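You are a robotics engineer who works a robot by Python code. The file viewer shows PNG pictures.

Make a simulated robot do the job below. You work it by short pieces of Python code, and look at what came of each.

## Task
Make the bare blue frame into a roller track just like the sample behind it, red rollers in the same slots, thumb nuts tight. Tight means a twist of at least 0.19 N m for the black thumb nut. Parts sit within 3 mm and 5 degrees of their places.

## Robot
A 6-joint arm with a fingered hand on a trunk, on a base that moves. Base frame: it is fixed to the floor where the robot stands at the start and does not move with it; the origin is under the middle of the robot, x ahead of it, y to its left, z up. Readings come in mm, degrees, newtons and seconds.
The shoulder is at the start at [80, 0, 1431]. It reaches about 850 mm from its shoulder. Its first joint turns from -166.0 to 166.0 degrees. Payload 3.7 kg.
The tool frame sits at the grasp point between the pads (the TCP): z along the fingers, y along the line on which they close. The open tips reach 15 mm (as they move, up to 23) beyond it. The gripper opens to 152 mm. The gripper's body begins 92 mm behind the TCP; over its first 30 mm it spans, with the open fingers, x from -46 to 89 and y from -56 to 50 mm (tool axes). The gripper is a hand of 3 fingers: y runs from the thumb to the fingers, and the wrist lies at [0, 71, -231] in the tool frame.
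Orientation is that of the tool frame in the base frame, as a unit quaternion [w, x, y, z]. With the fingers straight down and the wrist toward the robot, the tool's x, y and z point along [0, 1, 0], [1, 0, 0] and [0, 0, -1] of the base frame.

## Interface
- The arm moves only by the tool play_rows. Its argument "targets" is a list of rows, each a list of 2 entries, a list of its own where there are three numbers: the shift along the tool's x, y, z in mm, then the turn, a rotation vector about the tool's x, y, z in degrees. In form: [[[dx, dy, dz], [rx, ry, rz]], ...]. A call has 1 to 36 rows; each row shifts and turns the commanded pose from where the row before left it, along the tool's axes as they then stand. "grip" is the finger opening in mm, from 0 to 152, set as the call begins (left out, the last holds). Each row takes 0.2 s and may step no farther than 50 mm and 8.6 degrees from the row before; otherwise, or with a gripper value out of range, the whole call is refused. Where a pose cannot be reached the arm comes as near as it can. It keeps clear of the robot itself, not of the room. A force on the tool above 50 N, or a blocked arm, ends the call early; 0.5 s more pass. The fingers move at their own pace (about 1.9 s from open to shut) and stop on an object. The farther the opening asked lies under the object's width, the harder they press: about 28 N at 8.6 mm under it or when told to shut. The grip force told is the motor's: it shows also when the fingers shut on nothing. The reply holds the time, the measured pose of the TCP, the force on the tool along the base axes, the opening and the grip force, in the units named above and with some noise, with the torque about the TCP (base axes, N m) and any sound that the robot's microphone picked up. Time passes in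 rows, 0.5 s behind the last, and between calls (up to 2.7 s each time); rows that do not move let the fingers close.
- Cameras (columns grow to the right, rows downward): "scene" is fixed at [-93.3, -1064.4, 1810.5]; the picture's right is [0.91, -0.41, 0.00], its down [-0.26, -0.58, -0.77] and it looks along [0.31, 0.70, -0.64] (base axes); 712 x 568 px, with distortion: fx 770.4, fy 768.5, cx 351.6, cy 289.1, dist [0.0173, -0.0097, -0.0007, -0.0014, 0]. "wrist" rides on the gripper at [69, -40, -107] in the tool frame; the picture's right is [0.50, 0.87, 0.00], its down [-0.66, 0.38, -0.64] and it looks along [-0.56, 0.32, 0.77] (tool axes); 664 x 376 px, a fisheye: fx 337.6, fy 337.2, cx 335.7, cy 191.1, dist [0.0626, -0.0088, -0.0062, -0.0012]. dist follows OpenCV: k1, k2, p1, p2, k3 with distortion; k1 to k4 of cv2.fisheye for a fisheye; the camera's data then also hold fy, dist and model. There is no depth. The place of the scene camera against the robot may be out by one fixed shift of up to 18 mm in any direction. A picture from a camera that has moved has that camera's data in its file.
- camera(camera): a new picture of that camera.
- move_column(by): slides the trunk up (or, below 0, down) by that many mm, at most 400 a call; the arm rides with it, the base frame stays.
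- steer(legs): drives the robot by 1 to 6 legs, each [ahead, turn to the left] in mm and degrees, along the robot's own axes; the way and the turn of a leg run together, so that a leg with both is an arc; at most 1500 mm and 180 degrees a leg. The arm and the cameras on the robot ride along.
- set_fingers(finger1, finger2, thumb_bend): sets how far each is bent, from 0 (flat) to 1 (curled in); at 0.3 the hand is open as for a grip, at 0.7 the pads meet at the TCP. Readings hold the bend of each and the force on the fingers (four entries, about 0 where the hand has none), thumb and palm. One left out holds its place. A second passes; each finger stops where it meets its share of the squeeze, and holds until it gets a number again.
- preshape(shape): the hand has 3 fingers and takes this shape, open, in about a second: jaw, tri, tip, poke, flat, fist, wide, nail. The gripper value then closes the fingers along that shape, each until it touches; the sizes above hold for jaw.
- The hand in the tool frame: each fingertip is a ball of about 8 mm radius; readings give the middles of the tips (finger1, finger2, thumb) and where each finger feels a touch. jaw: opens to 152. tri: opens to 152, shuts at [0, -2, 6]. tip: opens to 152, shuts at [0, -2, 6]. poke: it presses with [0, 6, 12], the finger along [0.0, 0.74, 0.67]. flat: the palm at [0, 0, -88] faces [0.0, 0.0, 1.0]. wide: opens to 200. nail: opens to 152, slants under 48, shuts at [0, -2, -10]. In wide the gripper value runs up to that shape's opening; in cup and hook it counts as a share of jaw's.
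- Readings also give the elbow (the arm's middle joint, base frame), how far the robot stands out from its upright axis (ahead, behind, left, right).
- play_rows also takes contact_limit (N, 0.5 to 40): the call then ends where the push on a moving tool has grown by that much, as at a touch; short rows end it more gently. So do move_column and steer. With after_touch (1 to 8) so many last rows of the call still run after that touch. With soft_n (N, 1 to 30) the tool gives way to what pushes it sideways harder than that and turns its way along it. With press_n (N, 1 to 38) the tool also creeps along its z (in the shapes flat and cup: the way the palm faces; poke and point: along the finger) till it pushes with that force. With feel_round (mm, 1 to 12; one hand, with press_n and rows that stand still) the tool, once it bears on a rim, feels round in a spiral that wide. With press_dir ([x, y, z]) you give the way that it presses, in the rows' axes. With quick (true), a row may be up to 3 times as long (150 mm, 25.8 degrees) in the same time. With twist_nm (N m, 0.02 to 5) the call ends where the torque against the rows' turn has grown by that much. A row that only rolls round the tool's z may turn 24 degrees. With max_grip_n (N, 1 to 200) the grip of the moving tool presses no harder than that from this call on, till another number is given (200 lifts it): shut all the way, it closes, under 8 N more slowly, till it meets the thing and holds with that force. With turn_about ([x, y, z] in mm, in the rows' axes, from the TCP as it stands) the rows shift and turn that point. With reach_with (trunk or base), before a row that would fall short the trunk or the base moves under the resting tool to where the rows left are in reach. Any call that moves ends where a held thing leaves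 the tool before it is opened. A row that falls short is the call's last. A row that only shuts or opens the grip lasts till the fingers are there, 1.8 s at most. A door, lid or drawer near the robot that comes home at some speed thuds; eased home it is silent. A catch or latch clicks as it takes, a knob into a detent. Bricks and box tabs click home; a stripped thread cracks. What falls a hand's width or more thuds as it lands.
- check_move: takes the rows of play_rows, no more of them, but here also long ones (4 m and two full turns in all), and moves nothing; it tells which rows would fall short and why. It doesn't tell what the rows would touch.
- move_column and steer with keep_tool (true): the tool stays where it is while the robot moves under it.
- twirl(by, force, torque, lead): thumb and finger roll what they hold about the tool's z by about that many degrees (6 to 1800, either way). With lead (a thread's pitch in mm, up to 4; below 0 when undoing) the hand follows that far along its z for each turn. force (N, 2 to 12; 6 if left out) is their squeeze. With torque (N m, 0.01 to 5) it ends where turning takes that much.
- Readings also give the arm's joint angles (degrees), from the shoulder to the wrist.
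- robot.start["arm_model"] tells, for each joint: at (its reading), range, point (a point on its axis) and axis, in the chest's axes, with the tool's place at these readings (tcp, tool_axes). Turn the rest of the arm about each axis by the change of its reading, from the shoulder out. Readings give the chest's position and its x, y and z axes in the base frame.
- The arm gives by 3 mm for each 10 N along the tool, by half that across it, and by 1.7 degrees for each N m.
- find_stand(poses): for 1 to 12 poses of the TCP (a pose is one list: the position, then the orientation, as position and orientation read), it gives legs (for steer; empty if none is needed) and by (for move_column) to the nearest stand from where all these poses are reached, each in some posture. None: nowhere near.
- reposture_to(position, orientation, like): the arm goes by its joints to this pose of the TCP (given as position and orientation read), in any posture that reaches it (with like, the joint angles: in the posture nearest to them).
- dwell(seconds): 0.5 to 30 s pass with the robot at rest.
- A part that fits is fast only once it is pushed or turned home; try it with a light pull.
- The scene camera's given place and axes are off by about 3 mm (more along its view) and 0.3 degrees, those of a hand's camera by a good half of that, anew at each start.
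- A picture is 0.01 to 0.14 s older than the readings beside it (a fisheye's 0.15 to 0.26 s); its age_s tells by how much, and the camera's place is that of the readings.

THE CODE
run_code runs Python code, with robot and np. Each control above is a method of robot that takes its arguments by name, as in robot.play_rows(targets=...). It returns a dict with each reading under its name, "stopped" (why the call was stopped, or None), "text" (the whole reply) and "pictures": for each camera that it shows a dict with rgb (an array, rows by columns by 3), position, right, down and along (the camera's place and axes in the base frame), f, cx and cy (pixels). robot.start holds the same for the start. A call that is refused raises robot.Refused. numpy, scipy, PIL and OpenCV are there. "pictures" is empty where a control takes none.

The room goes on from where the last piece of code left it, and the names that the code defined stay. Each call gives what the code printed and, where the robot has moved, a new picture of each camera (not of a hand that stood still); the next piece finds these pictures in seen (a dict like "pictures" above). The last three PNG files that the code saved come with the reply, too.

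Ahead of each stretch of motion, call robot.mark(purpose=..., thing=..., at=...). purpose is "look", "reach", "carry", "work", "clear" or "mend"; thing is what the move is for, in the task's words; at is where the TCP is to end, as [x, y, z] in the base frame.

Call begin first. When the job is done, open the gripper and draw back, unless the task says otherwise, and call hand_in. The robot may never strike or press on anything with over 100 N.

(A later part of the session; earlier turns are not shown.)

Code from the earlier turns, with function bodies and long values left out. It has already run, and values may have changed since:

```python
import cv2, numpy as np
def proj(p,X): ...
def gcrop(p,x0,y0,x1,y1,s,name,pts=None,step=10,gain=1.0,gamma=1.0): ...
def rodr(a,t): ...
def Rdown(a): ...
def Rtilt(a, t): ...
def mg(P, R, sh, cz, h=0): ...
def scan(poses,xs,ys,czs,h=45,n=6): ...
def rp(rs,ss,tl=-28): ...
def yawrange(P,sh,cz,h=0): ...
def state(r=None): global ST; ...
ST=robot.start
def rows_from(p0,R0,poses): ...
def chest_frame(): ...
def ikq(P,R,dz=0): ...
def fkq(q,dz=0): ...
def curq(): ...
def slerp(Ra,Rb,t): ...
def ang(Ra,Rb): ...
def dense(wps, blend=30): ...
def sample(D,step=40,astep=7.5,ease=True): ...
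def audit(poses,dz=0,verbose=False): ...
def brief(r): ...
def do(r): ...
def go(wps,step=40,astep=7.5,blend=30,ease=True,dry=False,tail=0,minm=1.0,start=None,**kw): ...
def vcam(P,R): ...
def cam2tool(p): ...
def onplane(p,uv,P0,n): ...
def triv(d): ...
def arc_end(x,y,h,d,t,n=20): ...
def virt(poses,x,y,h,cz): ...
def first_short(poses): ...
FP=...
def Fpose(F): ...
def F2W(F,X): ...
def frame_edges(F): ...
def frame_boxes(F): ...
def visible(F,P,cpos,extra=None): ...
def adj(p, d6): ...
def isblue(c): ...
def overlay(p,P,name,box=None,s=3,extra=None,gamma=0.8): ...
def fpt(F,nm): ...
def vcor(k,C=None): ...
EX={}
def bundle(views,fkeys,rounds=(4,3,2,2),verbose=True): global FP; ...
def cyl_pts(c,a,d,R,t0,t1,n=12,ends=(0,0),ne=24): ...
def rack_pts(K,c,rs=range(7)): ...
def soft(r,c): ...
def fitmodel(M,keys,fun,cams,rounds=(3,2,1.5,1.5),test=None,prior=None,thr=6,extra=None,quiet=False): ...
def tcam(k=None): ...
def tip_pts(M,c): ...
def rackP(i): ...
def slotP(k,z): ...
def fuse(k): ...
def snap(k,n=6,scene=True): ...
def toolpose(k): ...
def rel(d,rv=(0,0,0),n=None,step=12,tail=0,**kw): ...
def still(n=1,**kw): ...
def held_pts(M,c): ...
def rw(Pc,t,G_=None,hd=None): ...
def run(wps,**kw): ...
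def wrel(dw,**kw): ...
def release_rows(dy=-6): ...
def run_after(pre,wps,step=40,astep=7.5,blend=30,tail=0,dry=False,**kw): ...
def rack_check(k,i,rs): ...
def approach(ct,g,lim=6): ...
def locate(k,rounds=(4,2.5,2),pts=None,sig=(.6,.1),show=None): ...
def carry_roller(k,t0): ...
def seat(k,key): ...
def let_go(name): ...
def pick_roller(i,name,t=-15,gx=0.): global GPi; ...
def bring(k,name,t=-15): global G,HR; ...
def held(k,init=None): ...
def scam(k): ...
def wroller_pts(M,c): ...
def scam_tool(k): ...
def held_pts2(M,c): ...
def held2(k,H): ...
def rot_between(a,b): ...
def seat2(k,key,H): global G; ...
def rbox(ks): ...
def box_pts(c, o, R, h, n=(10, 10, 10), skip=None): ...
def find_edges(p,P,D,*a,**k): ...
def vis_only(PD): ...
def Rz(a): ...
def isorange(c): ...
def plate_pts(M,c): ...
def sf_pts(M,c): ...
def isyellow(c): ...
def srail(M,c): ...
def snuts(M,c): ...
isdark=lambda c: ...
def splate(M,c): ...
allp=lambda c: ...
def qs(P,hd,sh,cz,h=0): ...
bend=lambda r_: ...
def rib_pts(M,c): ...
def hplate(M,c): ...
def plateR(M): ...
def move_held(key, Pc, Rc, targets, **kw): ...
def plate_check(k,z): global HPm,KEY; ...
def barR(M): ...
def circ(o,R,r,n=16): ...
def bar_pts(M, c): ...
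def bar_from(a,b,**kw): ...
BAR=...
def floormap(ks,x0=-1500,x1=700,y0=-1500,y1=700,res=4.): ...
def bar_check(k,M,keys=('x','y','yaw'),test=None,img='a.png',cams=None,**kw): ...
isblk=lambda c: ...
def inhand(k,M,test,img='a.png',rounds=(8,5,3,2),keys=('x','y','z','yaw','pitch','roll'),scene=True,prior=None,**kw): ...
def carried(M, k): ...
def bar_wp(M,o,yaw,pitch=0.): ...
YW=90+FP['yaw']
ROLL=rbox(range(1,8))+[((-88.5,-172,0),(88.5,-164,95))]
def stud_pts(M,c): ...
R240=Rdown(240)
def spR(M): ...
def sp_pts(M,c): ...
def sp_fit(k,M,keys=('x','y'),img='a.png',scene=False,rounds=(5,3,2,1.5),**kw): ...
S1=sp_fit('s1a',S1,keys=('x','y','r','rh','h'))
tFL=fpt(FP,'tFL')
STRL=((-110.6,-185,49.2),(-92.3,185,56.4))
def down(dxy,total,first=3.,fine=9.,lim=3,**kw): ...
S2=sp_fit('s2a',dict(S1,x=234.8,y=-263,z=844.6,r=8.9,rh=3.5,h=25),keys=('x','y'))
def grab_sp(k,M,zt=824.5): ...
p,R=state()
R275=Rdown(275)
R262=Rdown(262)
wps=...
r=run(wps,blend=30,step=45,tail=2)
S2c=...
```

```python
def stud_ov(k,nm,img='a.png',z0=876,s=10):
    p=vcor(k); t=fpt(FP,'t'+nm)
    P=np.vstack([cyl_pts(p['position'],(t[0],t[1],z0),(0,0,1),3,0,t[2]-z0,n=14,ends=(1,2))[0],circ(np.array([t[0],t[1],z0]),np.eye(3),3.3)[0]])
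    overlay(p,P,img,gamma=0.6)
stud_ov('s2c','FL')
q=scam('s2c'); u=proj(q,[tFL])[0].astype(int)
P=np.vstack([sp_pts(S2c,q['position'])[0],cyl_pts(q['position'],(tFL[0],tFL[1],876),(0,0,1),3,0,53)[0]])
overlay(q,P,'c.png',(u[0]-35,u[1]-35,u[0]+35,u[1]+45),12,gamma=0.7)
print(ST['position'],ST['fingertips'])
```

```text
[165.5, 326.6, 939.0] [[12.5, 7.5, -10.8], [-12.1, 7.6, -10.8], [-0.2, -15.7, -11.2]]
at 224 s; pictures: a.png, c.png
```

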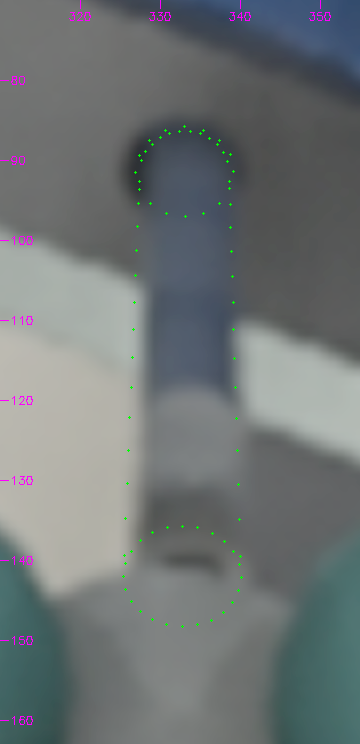

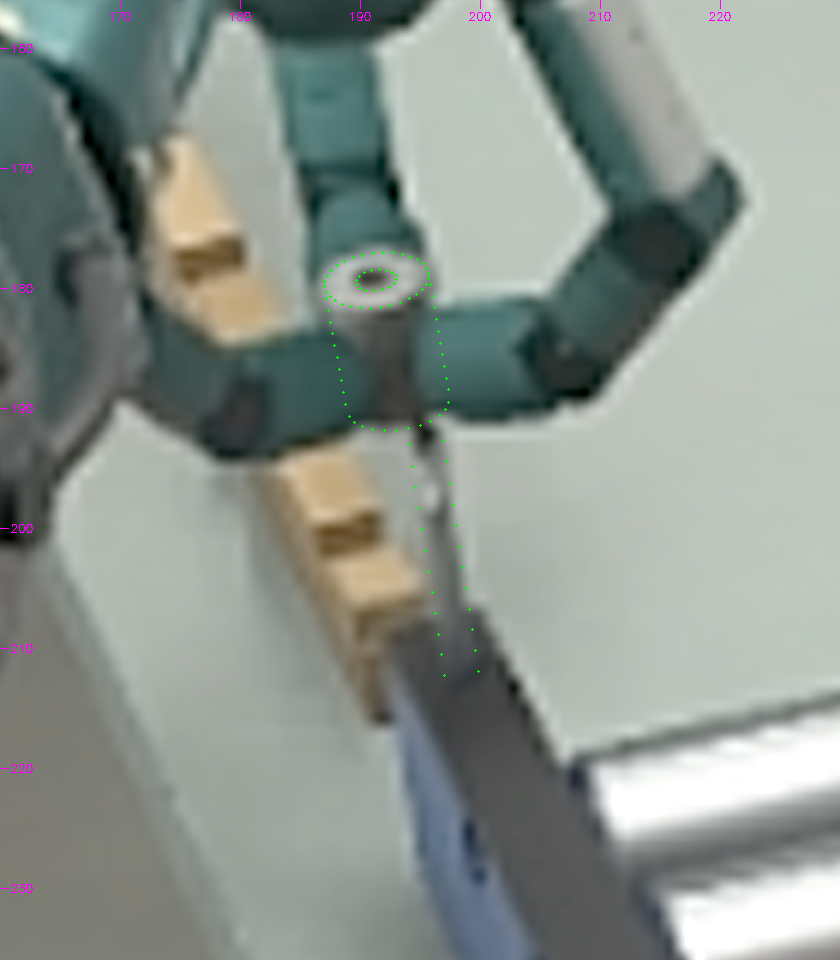

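```python
r=wrel((4.0,0.3,-3.5),n=1,tail=2)
snap('s2d'); EX['s2d']=ROLL+[STRL]; locate('s2d')
tp=toolpose('s2d')
o=tp[0]+tp[1]@S2c['_g']; print('spacer top',o,'stud',tFL)
stud_ov('s2d','FL')
```

```text
t 225.4 stop None | p [169.2, 327.0, 935.2] hd -97.80 z [0.008, 0.003, -1.0] | F [0.5, 0.4, 0.2] M [0.03, 0.02, 0.0] | w 14.5 gf 8.4 [5.8, 5.4, 0.0, 0.1, 6.1, 0.0] | cz 1466.5
s2d cam-read [-1.51  0.05  1.34] [ 0.01 -0.05 -0.09]
s2d edges 31 med 0.26 view [ 0.46  0.21  0.16 -0.03  0.02  0.02]
spacer top [167.68 327.74 957.79] stud [167.97 327.56 929.05]
at 225 s; pictures: scene, wrist, a.png
```

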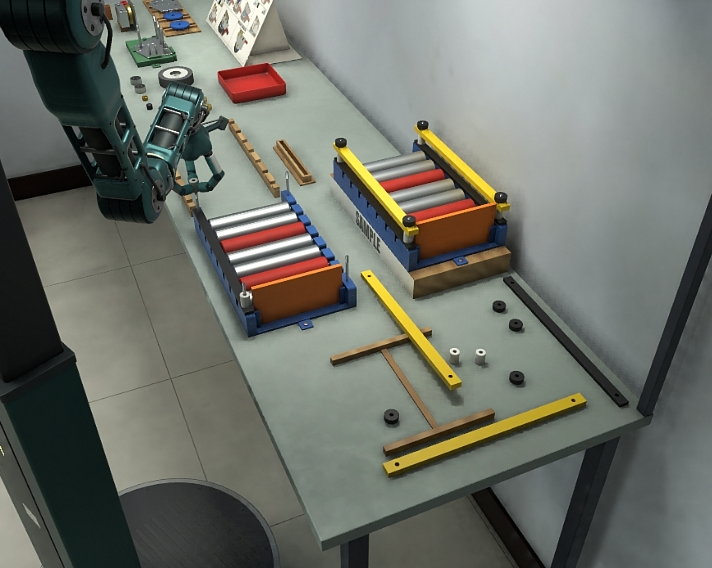

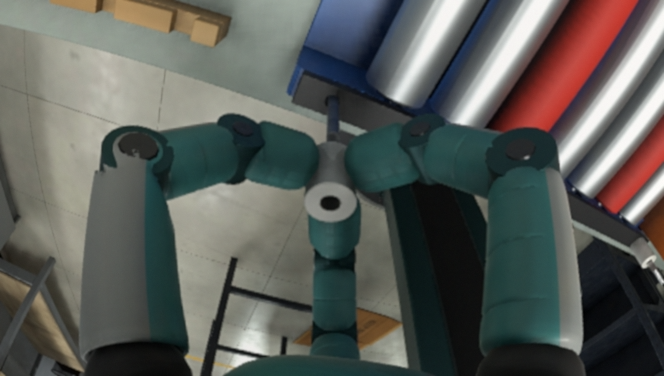

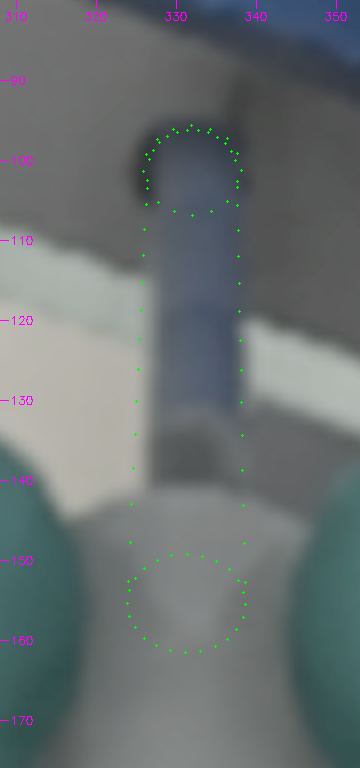

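```python
r=down((0.1,-0.6),59,first=2)
```

```text
t 228.9 stop stopped in row 14: the force on the tool changed by as much as was asked; the commanded pose now lies on the row's line, as far along as the tool got | p [169.8, 326.6, 881.0] hd -97.80 z [0.008, 0.003, -1.0] | F [-0.4, -0.4, 0.6] M [0.0, 0.0, -0.01] | w 14.8 gf 8.3 [5.4, 5.2, 0.1, 0.0, 6.9, 0.1] | cz 1466.5
at 229 s; pictures: scene, wrist
```

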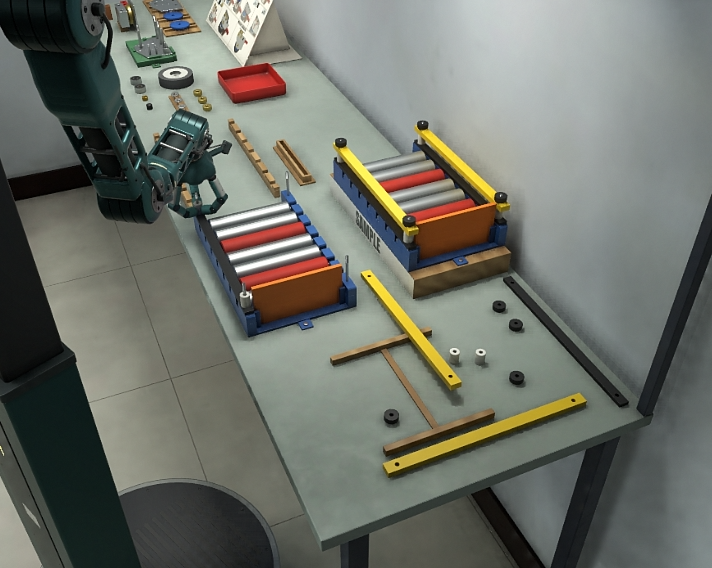

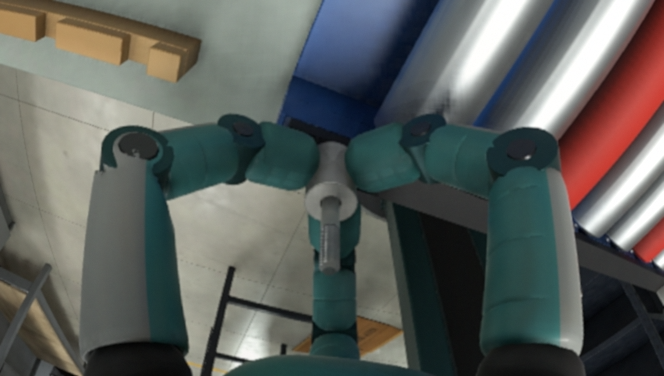

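```python
snap('s2e')
gcrop(vcor('s2e'),295,170,365,290,9,'b.png',gamma=0.7)
Y1=BAR['y1']; print({k:round(v,2) for k,v in Y1.items() if not k.startswith('_')})
Ry=Rz(Y1['yaw'])@rodr(np.array([0,1.,0]),np.radians(-Y1['pitch']))
Rg=Ry@Rz(-90)@Rdown(240); print(Rg[:,2],Ry[:,2])
c=np.array([Y1[a] for a in 'xyz']); Pg=c-Ry[:,1]*7-Ry[:,2]*14.5; print(Pg)
Ph=Pg+np.array([0,0,70])
p,R=state()
wps=[((p[0],p[1],960),R),((330,30,965),R240),((Ph[0],Ph[1],940),Rg),(Ph,Rg)]
go(wps,dry=2,blend=30,step=45)
```

```text
s2e cam-read [-0.7   0.29 -0.06] [-0.09 -0.07 -0.08]
{'x': 429.56, 'y': -133.79, 'z': 844.37, 'yaw': 89.33, 'pitch': -4.02, 'roll': 0.0, 'hs': 165.57, 'rh': 3.22, 'hl': 185.54, 'hw': 10.53, 't': 11.25}
[-0.   -0.07 -1.  ] [0.   0.07 1.  ]
[ 436.55 -134.89  829.91]
[170. 327. 895.] tilt 1 [-34.  10.  85.  19. -59. 149.]
[170. 327. 923.] tilt 1 [-34.  10.  91.  18. -65. 151.]
[178. 312. 958.] tilt 0 [-31.   9. 100.  18. -73. 153.]
[198. 275. 961.] tilt 0 [-25.   7. 104.  20. -75. 150.]
[218. 237. 962.] tilt 0 [-19.   5. 107.  22. -77. 147.]
[238. 200. 962.] tilt 0 [-12.   3. 109.  24. -79. 144.]
[258. 163. 963.] tilt 0 [ -4.   3. 109.  27. -82. 140.]
[278. 126. 963.] tilt 0 [  3.   3. 109.  29. -84. 136.]
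[298.  88. 964.] tilt 0 [ 10.   4. 108.  31. -86. 132.]
[319.  51. 965.] tilt 0 [ 17.   6. 106.  32. -87. 129.]
[340.  15. 963.] tilt 0 [ 23.   9. 101.  34. -89. 125.]
[363. -21. 957.] tilt 1 [ 28.  13.  95.  35. -89. 120.]
[386. -56. 952.] tilt 2 [ 32.  17.  88.  35. -89. 114.]
[408. -91. 947.] tilt 3 [ 36.  22.  79.  35. -88. 109.]
[ 431. -126.  938.] tilt 4 [ 39.  28.  67.  35. -85. 103.]
[ 437. -135.  914.] tilt 4 [ 40.  30.  58.  36. -80.  99.]
[ 437. -135.  900.] tilt 4 [ 40.  31.  54.  36. -77.  96.]
rows 17 audit (19.1, 11.2, 1127)
at 229 s; pictures: b.png
```

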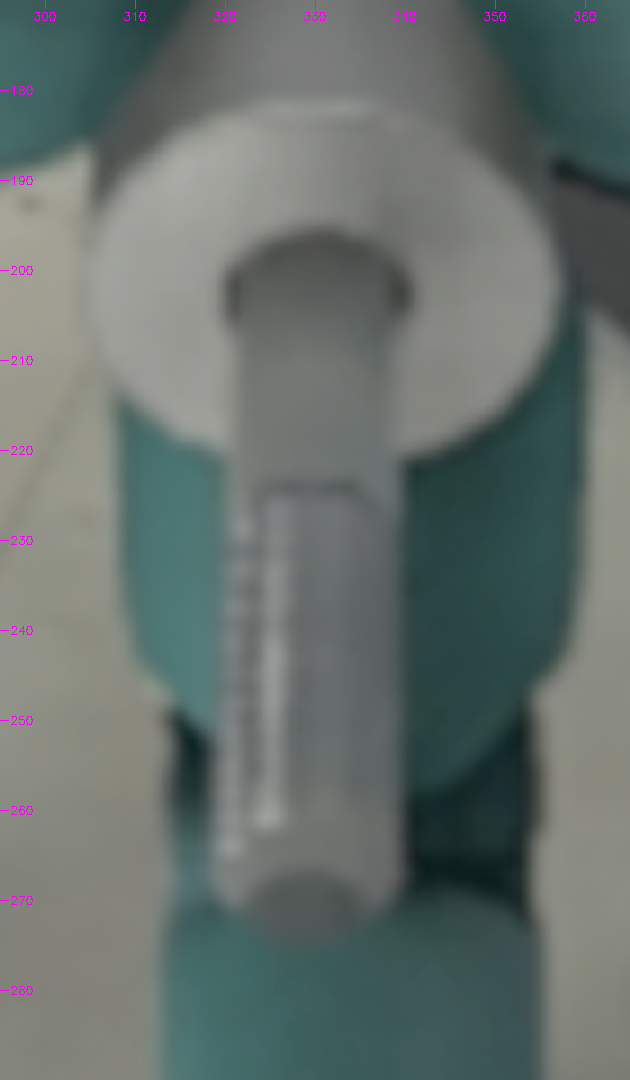

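```python
robot.mark(purpose='clear',thing='white spacer',at=[p[0],p[1],945])
r=still(2,grip=34)
robot.mark(purpose='reach',thing='yellow rail',at=Pg.round(1).tolist())
r=run(wps,blend=30,step=45,grip=48)
r=do(robot.move_column(by=-46))
snap('y1a')
Y1a=bar_check('y1a',Y1,keys=('x','y','z','yaw','pitch'),test=isyellow,prior={'z':1,'pitch':.3})
print(toolpose('y1a')[0])
```

```text
t 230.5 stop None | p [169.7, 326.4, 880.7] hd -97.80 z [0.008, 0.003, -1.0] | F [0.1, -0.2, 0.3] M [0.0, -0.01, 0.0] | w 33.6 gf 0.0 [0.1, 0.0, 0.0, 0.1, 0.0, 0.0] | cz 1466.5
rows 17 audit (19.1, 11.2, 1127)
t 234.4 stop None | p [435.0, -134.4, 900.2] hd -120.58 z [-0.004, -0.069, -0.998] | F [-0.7, 0.6, -0.8] M [-0.04, -0.01, -0.03] | w 48.4 gf 0.1 [0.0, 0.0, 0.1, 0.1, 0.0, 0.0] | cz 1466.5
t 235.5 stop None | p [434.9, -134.9, 855.4] hd -120.57 z [-0.003, -0.07, -0.998] | F [-0.9, 0.4, -0.7] M [0.04, 0.03, 0.01] | w 48.4 gf 0.0 [0.0, 0.1, 0.1, 0.1, 0.1, 0.0] | cz 1418.9
y1a cam-read [-0.44  1.37 -1.34] [-0.17 -0.01 -0.07]
 n 97 med 0.19;
{'x': (428.71, 0.06), 'y': (-132.53, 0.64), 'z': (845.01, 0.08), 'yaw': (89.24, 0.1), 'pitch': (-4.05, 0.14)}
[ 434.68 -134.21  854.73]
at 236 s; pictures: scene, wrist, a.png
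```

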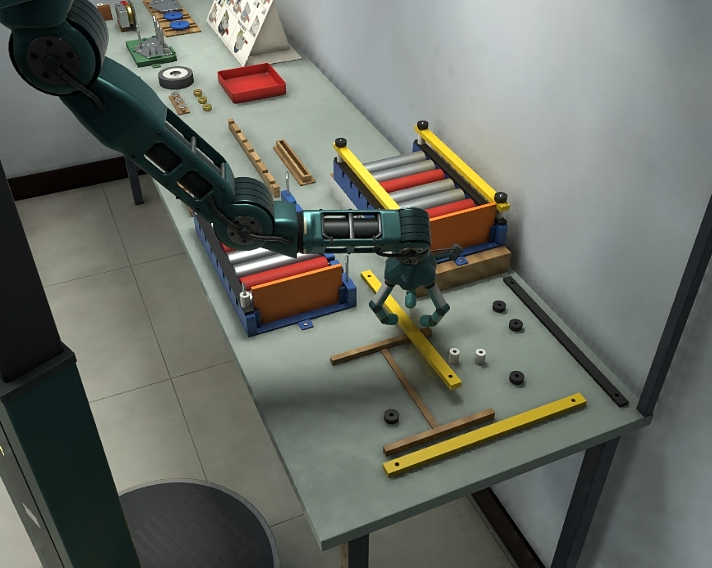

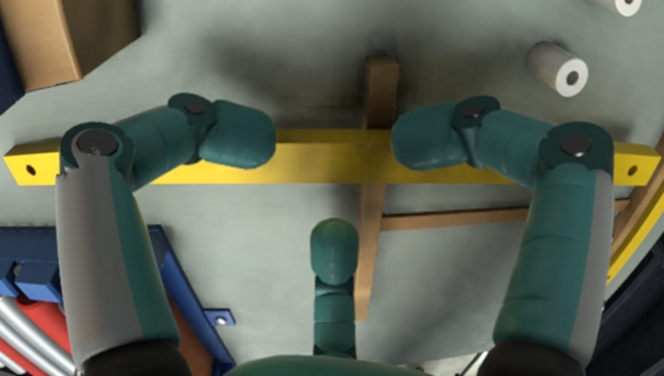

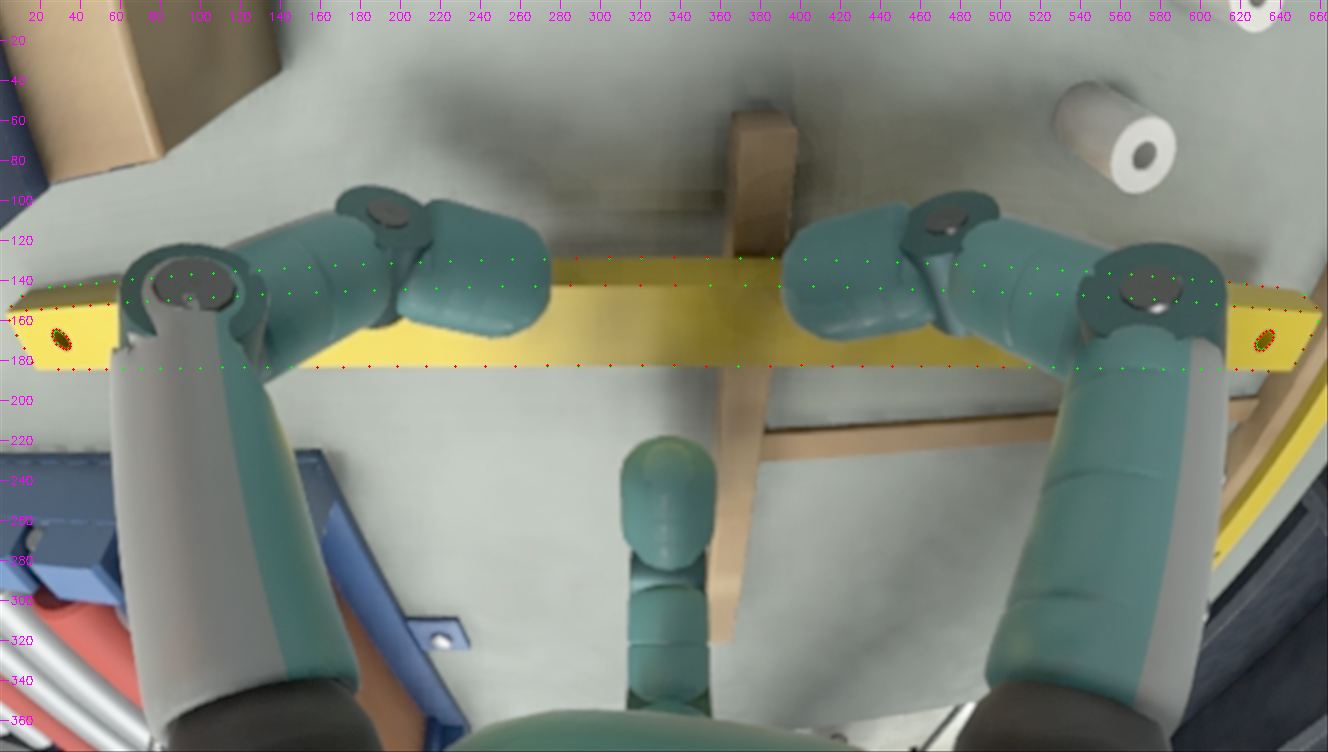

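```python
Ry=barR(Y1a); c=np.array([Y1a[a] for a in 'xyz']); c[1]=-132.9
Pg=c-Ry[:,1]*7-Ry[:,2]*15
d=Pg-toolpose('y1a')[0]; print(d)
Rt=state()[1]
rows=[[(Rt.T@np.array([d[0],d[1]+0.6,-8])).tolist(),[0,0,0]]]+[[(Rt.T@np.array([0,-0.2,(d[2]+8)/3])).tolist(),[0,0,0]]]*3
r=do(robot.play_rows(targets=rows,contact_limit=3))
r=still(6,grip=0,max_grip_n=10); print(r['fingertips'],r['touch'])
```

```text
[  1.02   0.16 -24.68]
t 237.0 stop None | p [435.9, -133.7, 831.2] hd -120.35 z [-0.003, -0.072, -0.997] | F [1.6, 0.2, 1.3] M [-0.02, -0.02, 0.02] | w 48.4 gf 0.0 [1.5, 0.1, 0.1, 0.0, 0.1, 0.0] | cz 1418.9
t 239.0 stop None | p [435.6, -133.9, 829.5] hd -120.57 z [-0.004, -0.074, -0.997] | F [1.1, -1.2, 0.7] M [-0.05, 0.0, 0.01] | w 26.8 gf 9.9 [7.7, 10.7, 0.0, 0.0, 4.2, 0.1] | cz 1418.9
[[17.1, 10.4, -11.8], [-20.9, 11.3, -10.0], [-0.2, -19.0, -13.0]] [[10.6, 10.6, -5.0], [-15.5, 10.1, -10.3], [-4.7, -15.7, -11.5]]
at 239 s; pictures: scene, wrist
```

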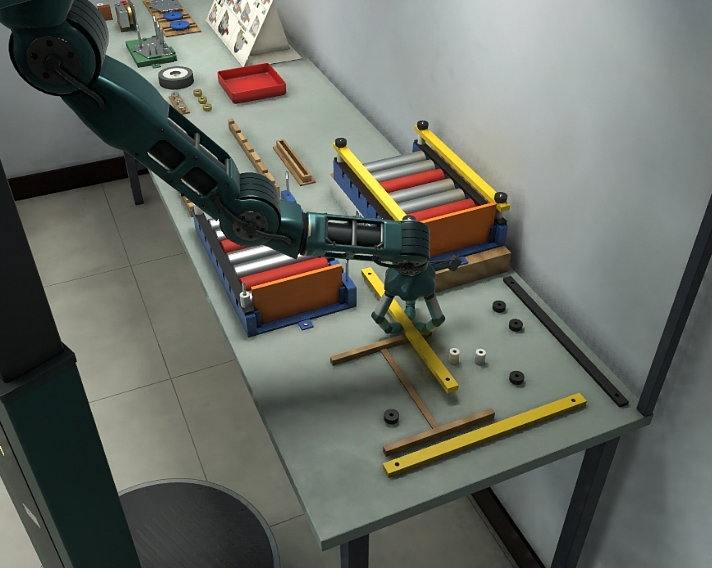

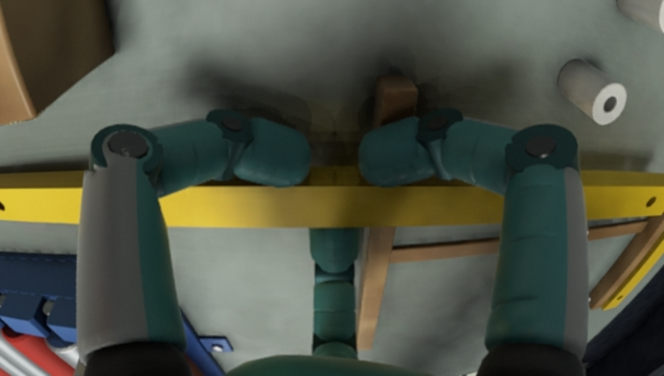

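```python
robot.mark(purpose='carry',thing='yellow rail',at=[173,162.5,900])
r=do(robot.move_column(by=55)); print(r['fingertips'],r['touch'])
snap('y1b')
tp=toolpose('y1b'); M=dict(Y1a,x=tp[0][0]-8,y=tp[0][1]+1,z=tp[0][2]+16,yaw=90.5,pitch=-3,hs=165.3,hl=185.2)
HY=inhand('y1b',M,isyellow,rounds=(10,6,3,2))
```

```text
t 240.3 stop None | p [435.3, -133.8, 884.6] hd -120.46 z [-0.003, -0.072, -0.997] | F [-1.3, -1.2, -1.2] M [0.0, 0.03, 0.03] | w 26.0 gf 10.2 [6.8, 11.4, 0.0, 0.0, 4.6, 0.1] | cz 1475.0
[[15.3, 9.1, -11.1], [-20.9, 11.3, -10.0], [-0.2, -19.0, -13.0]] [[8.4, 11.1, -5.7], [-16.1, 8.9, -9.8], [-4.8, -16.5, -12.5]]
y1b cam-read [-0.1   0.66 -1.02] [ 0.02 -0.13  0.1 ]
 n 90 med 0.47; n 107 med 0.54;
{'x': (427.27, 0.1), 'y': (-129.63, 0.3), 'z': (899.5, 0.11), 'yaw': (88.91, 0.05), 'pitch': (-2.76, 0.06), 'roll': (-0.78, 0.29)}
in tool [ -8.32   1.73 -15.61]
at 240 s; pictures: scene, wrist, a.png
```

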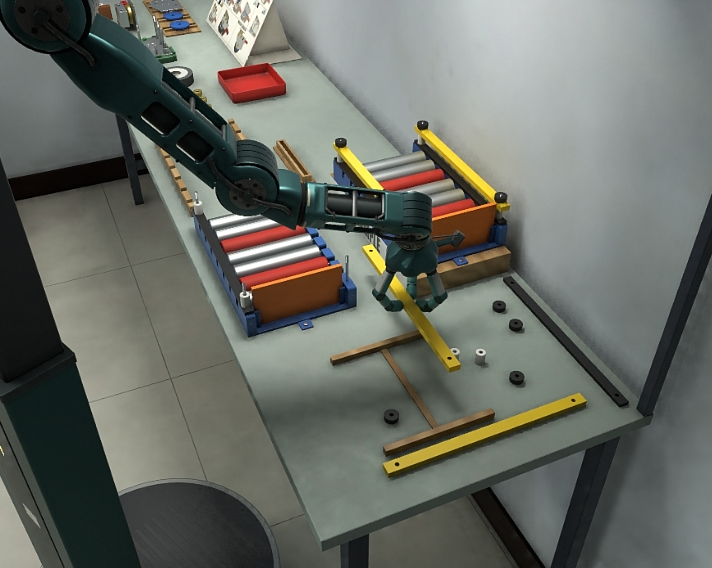

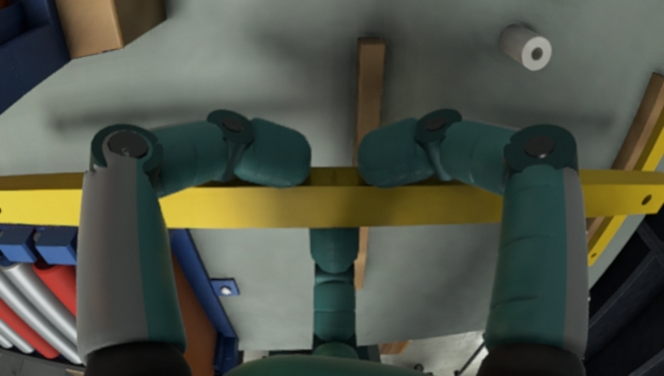

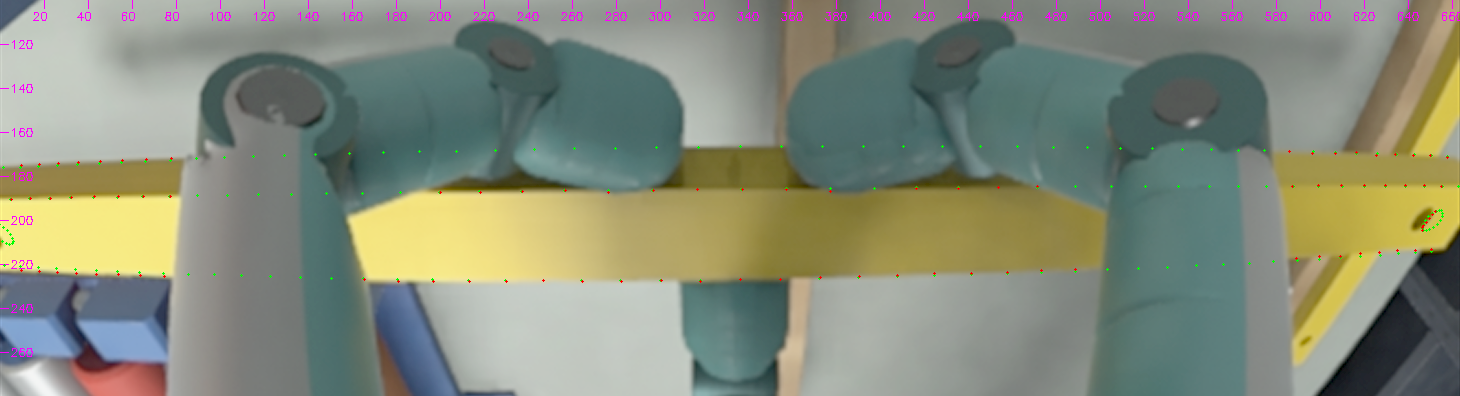

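```python
def dark_centre(p,u,v,r=7):
    g=p['rgb'].astype(float).sum(2); u0,v0=int(round(u)),int(round(v)); a=g[max(0,v0-r):v0+r+1,max(0,u0-r):u0+r+1]
    bg=np.percentile(a,70); w=np.clip((bg-a)/(bg-a.min())-0.35,0,0.3); yy,xx=np.mgrid[max(0,v0-r):v0+r+1,max(0,u0-r):u0+r+1][:,:a.shape[0],:a.shape[1]]
    return np.array([(w*xx).sum()/w.sum(),(w*yy).sum()/w.sum()])
def holes(M): 
    R=barR(M); o=np.array([M[a] for a in 'xyz']); return np.array([o-R[:,0]*M['hs'],o+R[:,0]*M['hs']])
p=vcor('y1b'); q=scam('y1b')
hw_=dark_centre(p,646.5,200,7); hs0=dark_centre(q,451,358,3); hs1=dark_centre(q,370.5,251,2); print(hw_,hs0,hs1,proj(q,holes(HY)),proj(p,holes(HY)))
ex=lambda m:(proj(p,holes(m)[0])[0]-hw_)/0.15
M=dict(HY,y=-132.5,pitch=-2.2)
HY=inhand('y1b',M,isyellow,rounds=(4,3,2,2),extra=ex); print(proj(q,holes(HY)),proj(p,holes(HY)))
overlay(q,vis_only(bar_pts(HY,q['position'])),'b.png')
```

```text
[646.05 199.54] [449.31 357.91] [370.57 250.37] [[449.58 353.21]
 [367.75 251.34]] [[651.07 200.04]
 [  1.12 206.29]]
 n 100 med 0.19; n 177 med 0.19;
{'x': (427.15, 0.06), 'y': (-133.61, 0.18), 'z': (899.62, 0.07), 'yaw': (87.54, 0.03), 'pitch': (-1.06, 0.03), 'roll': (-0.76, 0.23)}
in tool [ -6.39   5.22 -15.45]
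[[448.44 357.52]
 [370.4  249.93]] [[646.34 199.35]
 [ -3.41 207.06]]
at 240 s; pictures: a.png, b.png
```

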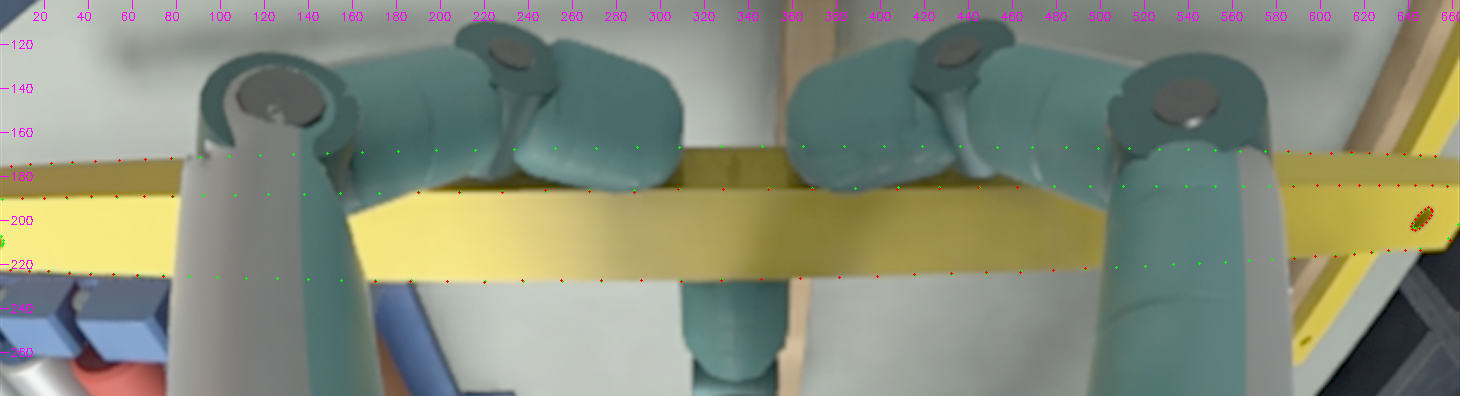

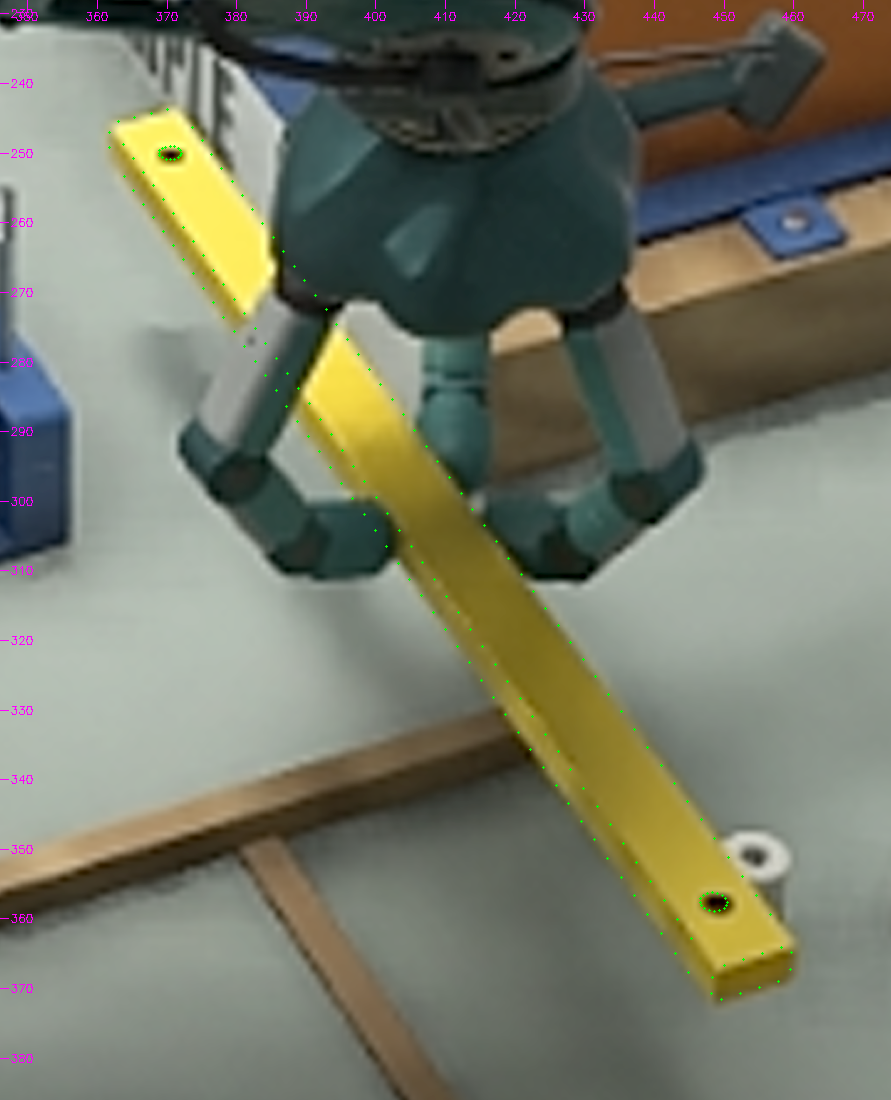

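```python
WL=np.array([165.9,162.5])
wps=[bar_wp(HY,(420,-125,962),88.5,0),bar_wp(HY,(WL[0]+10,WL[1]-8,962),YW,0),bar_wp(HY,(WL[0],WL[1],946),YW,0)]
go(wps,dry=2,blend=22,step=30)
r=run(wps,blend=22,step=30,tail=3)
snap('y1c'); EX['y1c']=ROLL+[STRL,((-112,-186,114),(-90,186,128))]
locate('y1c',show='b.png')
HY2=inhand('y1c',carried(HY,'y1c'),isyellow,rounds=(4,3,2,2))
```

```text
[ 434. -132.  894.] tilt 4 [ 39.  31.  51.  37. -74.  95.]
[ 432. -129.  914.] tilt 4 [ 39.  29.  58.  36. -79.  98.]
[ 425. -121.  941.] tilt 3 [ 39.  27.  68.  36. -85. 103.]
[ 407. -100.  946.] tilt 3 [ 37.  22.  77.  36. -87. 107.]
[387. -77. 946.] tilt 3 [ 34.  18.  84.  35. -88. 110.]
[367. -55. 946.] tilt 3 [ 32.  14.  90.  34. -88. 113.]
[348. -33. 946.] tilt 3 [ 29.  10.  95.  33. -88. 116.]
[328. -10. 946.] tilt 3 [ 25.   7. 100.  32. -87. 120.]
[309.  12. 946.] tilt 3 [ 21.   3. 104.  31. -86. 123.]
[289.  35. 946.] tilt 3 [ 17.   0. 107.  29. -84. 127.]
[270.  57. 946.] tilt 3 [ 12.  -2. 110.  27. -82. 131.]
[250.  80. 946.] tilt 3 [  7.  -5. 113.  25. -80. 136.]
[230. 102. 946.] tilt 3 [  1.  -7. 115.  22. -78. 141.]
[211. 124. 946.] tilt 3 [ -6.  -8. 116.  19. -76. 147.]
[191. 147. 946.] tilt 3 [-13.  -9. 117.  15. -74. 154.]
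[179. 159. 938.] tilt 3 [-17.  -9. 116.  13. -71. 157.]
[174. 163. 930.] tilt 3 [-18. -10. 114.  12. -69. 158.]
rows 17 audit (13.7, 9.9, 1132)
rows 17 audit (13.7, 9.9, 1132)
t 244.3 stop None | p [174.1, 163.1, 928.5] hd -118.81 z [0.0, -0.056, -0.998] | F [-0.4, -0.3, -1.2] M [-0.02, -0.04, 0.04] | w 26.1 gf 9.6 [6.7, 11.1, 0.0, 0.0, 4.9, 0.0] | cz 1475.0
y1c cam-read [-0.26  0.76  0.33] [-0.03 -0.04 -0.11]
y1c edges 37 med 0.25 view [ 0.37  0.06  0.46 -0.03  0.07  0.03]
 n 96 med 0.23; n 137 med 0.24;
{'x': (165.54, 0.1), 'y': (163.41, 0.22), 'z': (943.86, 0.11), 'yaw': (89.35, 0.04), 'pitch': (-0.08, 0.05), 'roll': (-0.22, 0.25)}
in tool [ -6.87   4.23 -15.44]
at 244 s; pictures: scene, wrist, b.png, a.png
```

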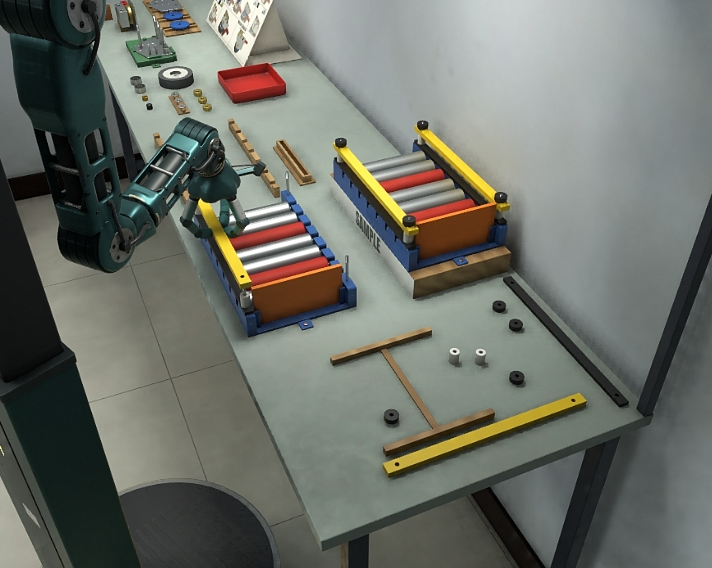

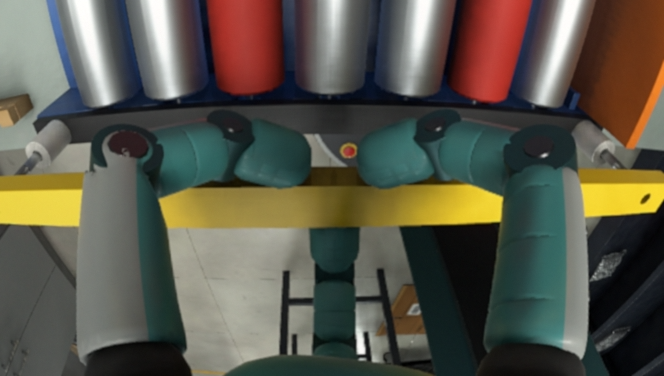

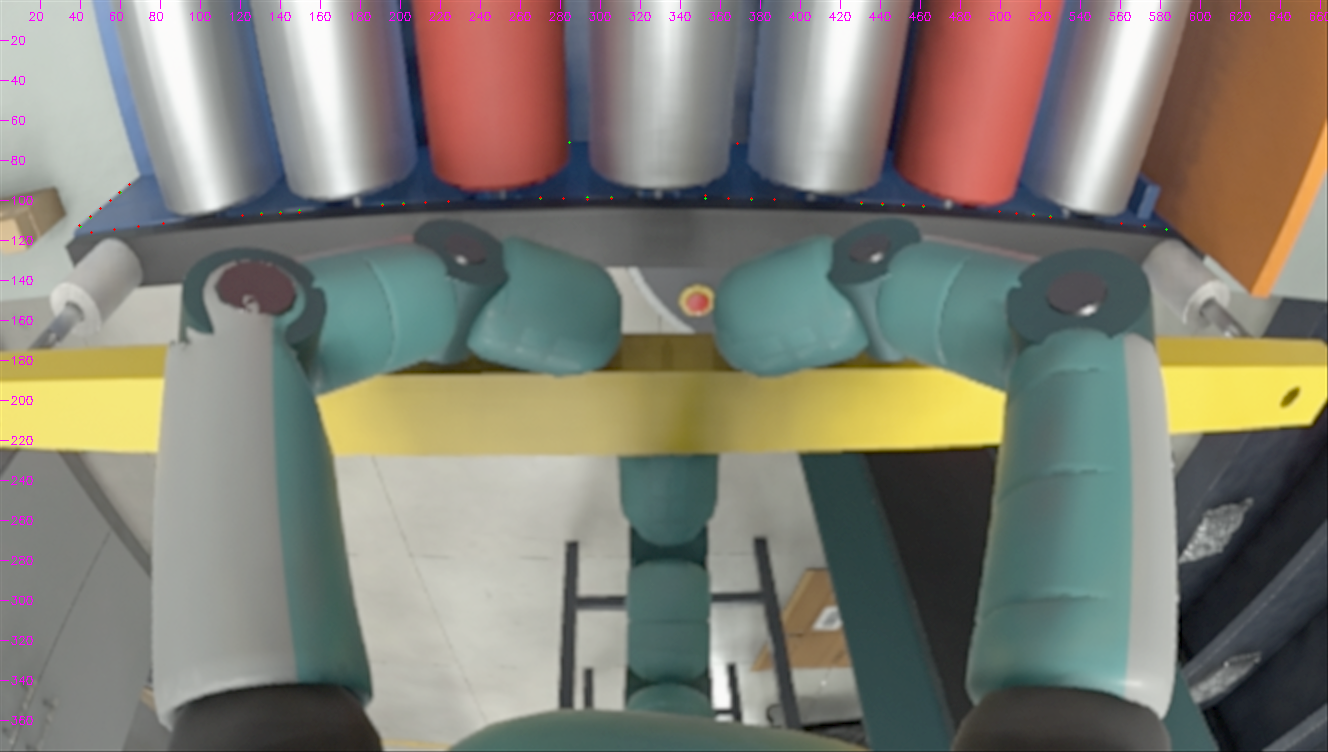

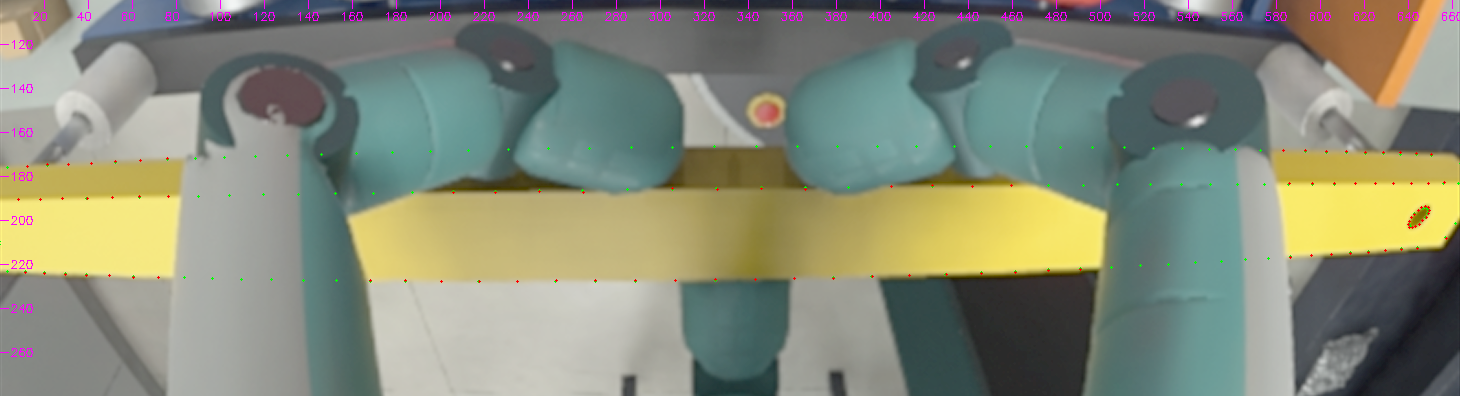

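```python
p=vcor('y1c'); res={}
def stud_pts2(M,c): return cyl_pts(c,(M['x'],M['y'],M['z0']),(0,0,1),M['r'],0,M['t1'],n=10)
for nm in ('NL','FL'):
    t=fpt(FP,'t'+nm); M=dict(x=t[0],y=t[1],r=2.9,z0=908,t1=12)
    M=fitmodel(M,['x','r'],stud_pts2,[p],rounds=(2,1.5,1.5),thr=3,prior={'r':0.3}); res[nm]=M; print(nm,t)
P=np.vstack([stud_pts2(res[n],p['position'])[0] for n in res]+[circ(fpt(FP,'t'+n),np.eye(3),3)[0] for n in res]+[vis_only(bar_pts(HY2,p['position']))]+[circ(np.r_[fpt(FP,'t'+n)[:2],902.3],np.eye(3),9,24)[0] for n in res])
overlay(p,P,'a.png',(0,110,100,220),9,gamma=0.7); overlay(p,P,'b.png',(564,110,664,220),9,gamma=0.7)
print(holes(HY2))
```

```text
n 16 med 0.08;
{'x': (164.61, 0.09), 'r': (2.79, 0.08)}
NL [163.69  -2.61 929.05]
 n 17 med 0.11;
{'x': (168.69, 0.09), 'r': (2.71, 0.08)}
FL [167.97 327.56 929.05]
[[163.67  -1.88 944.11]
 [167.41 328.69 943.62]]
at 244 s; pictures: a.png, b.png
```

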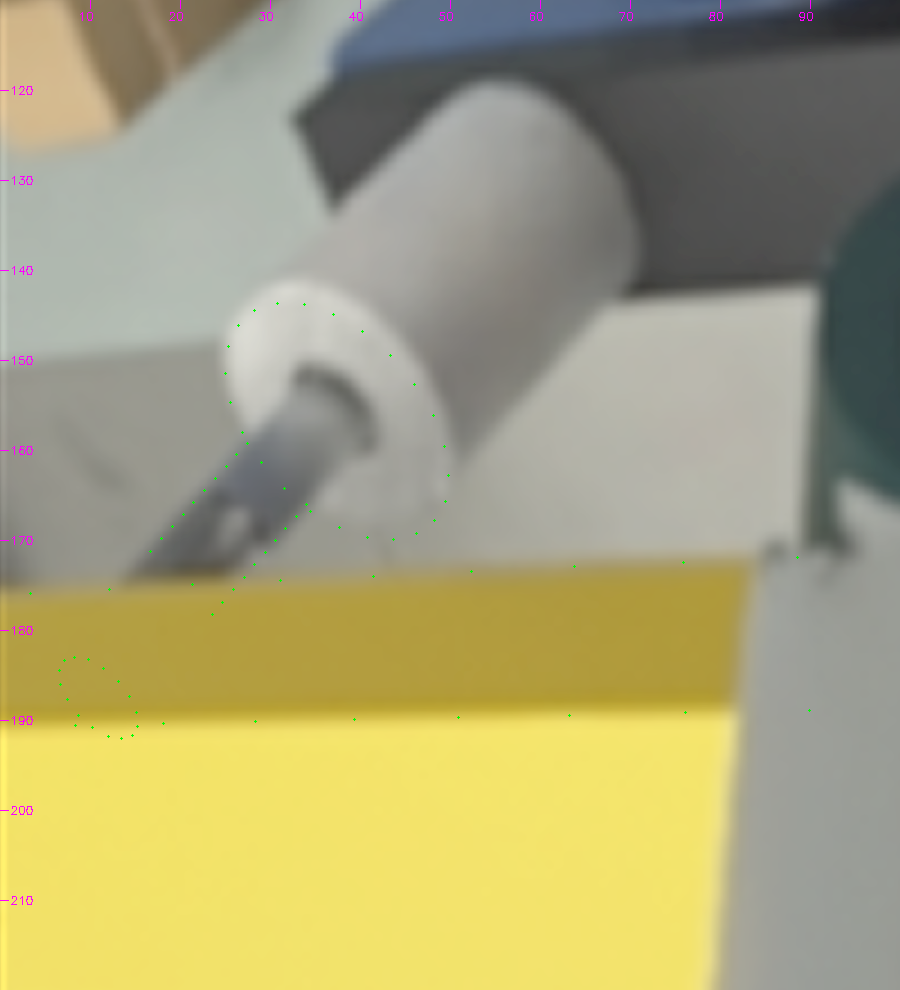

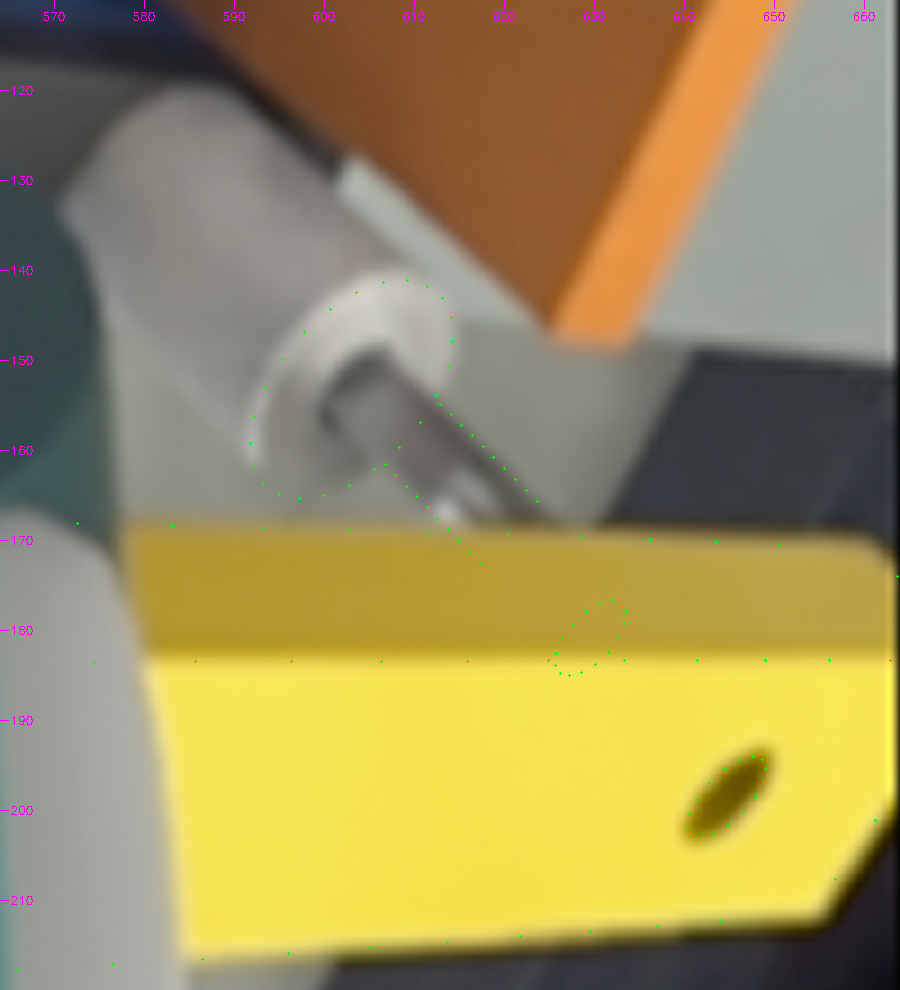

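```python
r=down((1.0,-0.8),33,first=1.5); print(r['fingertips'])
```

```text
t 246.4 stop stopped in row 8: the force on the tool changed by as much as was asked; the commanded pose now lies on the row's line, as far along as the tool got | p [174.8, 162.0, 909.9] hd -118.71 z [-0.001, -0.053, -0.999] | F [0.4, -0.7, -1.4] M [0.03, 0.01, 0.02] | w 26.0 gf 10.2 [7.1, 11.7, 0.0, 0.0, 5.2, 0.0] | cz 1475.0
[[15.3, 9.1, -11.1], [-20.9, 11.3, -10.0], [-0.2, -19.0, -13.0]]
at 246 s; pictures: scene, wrist
```

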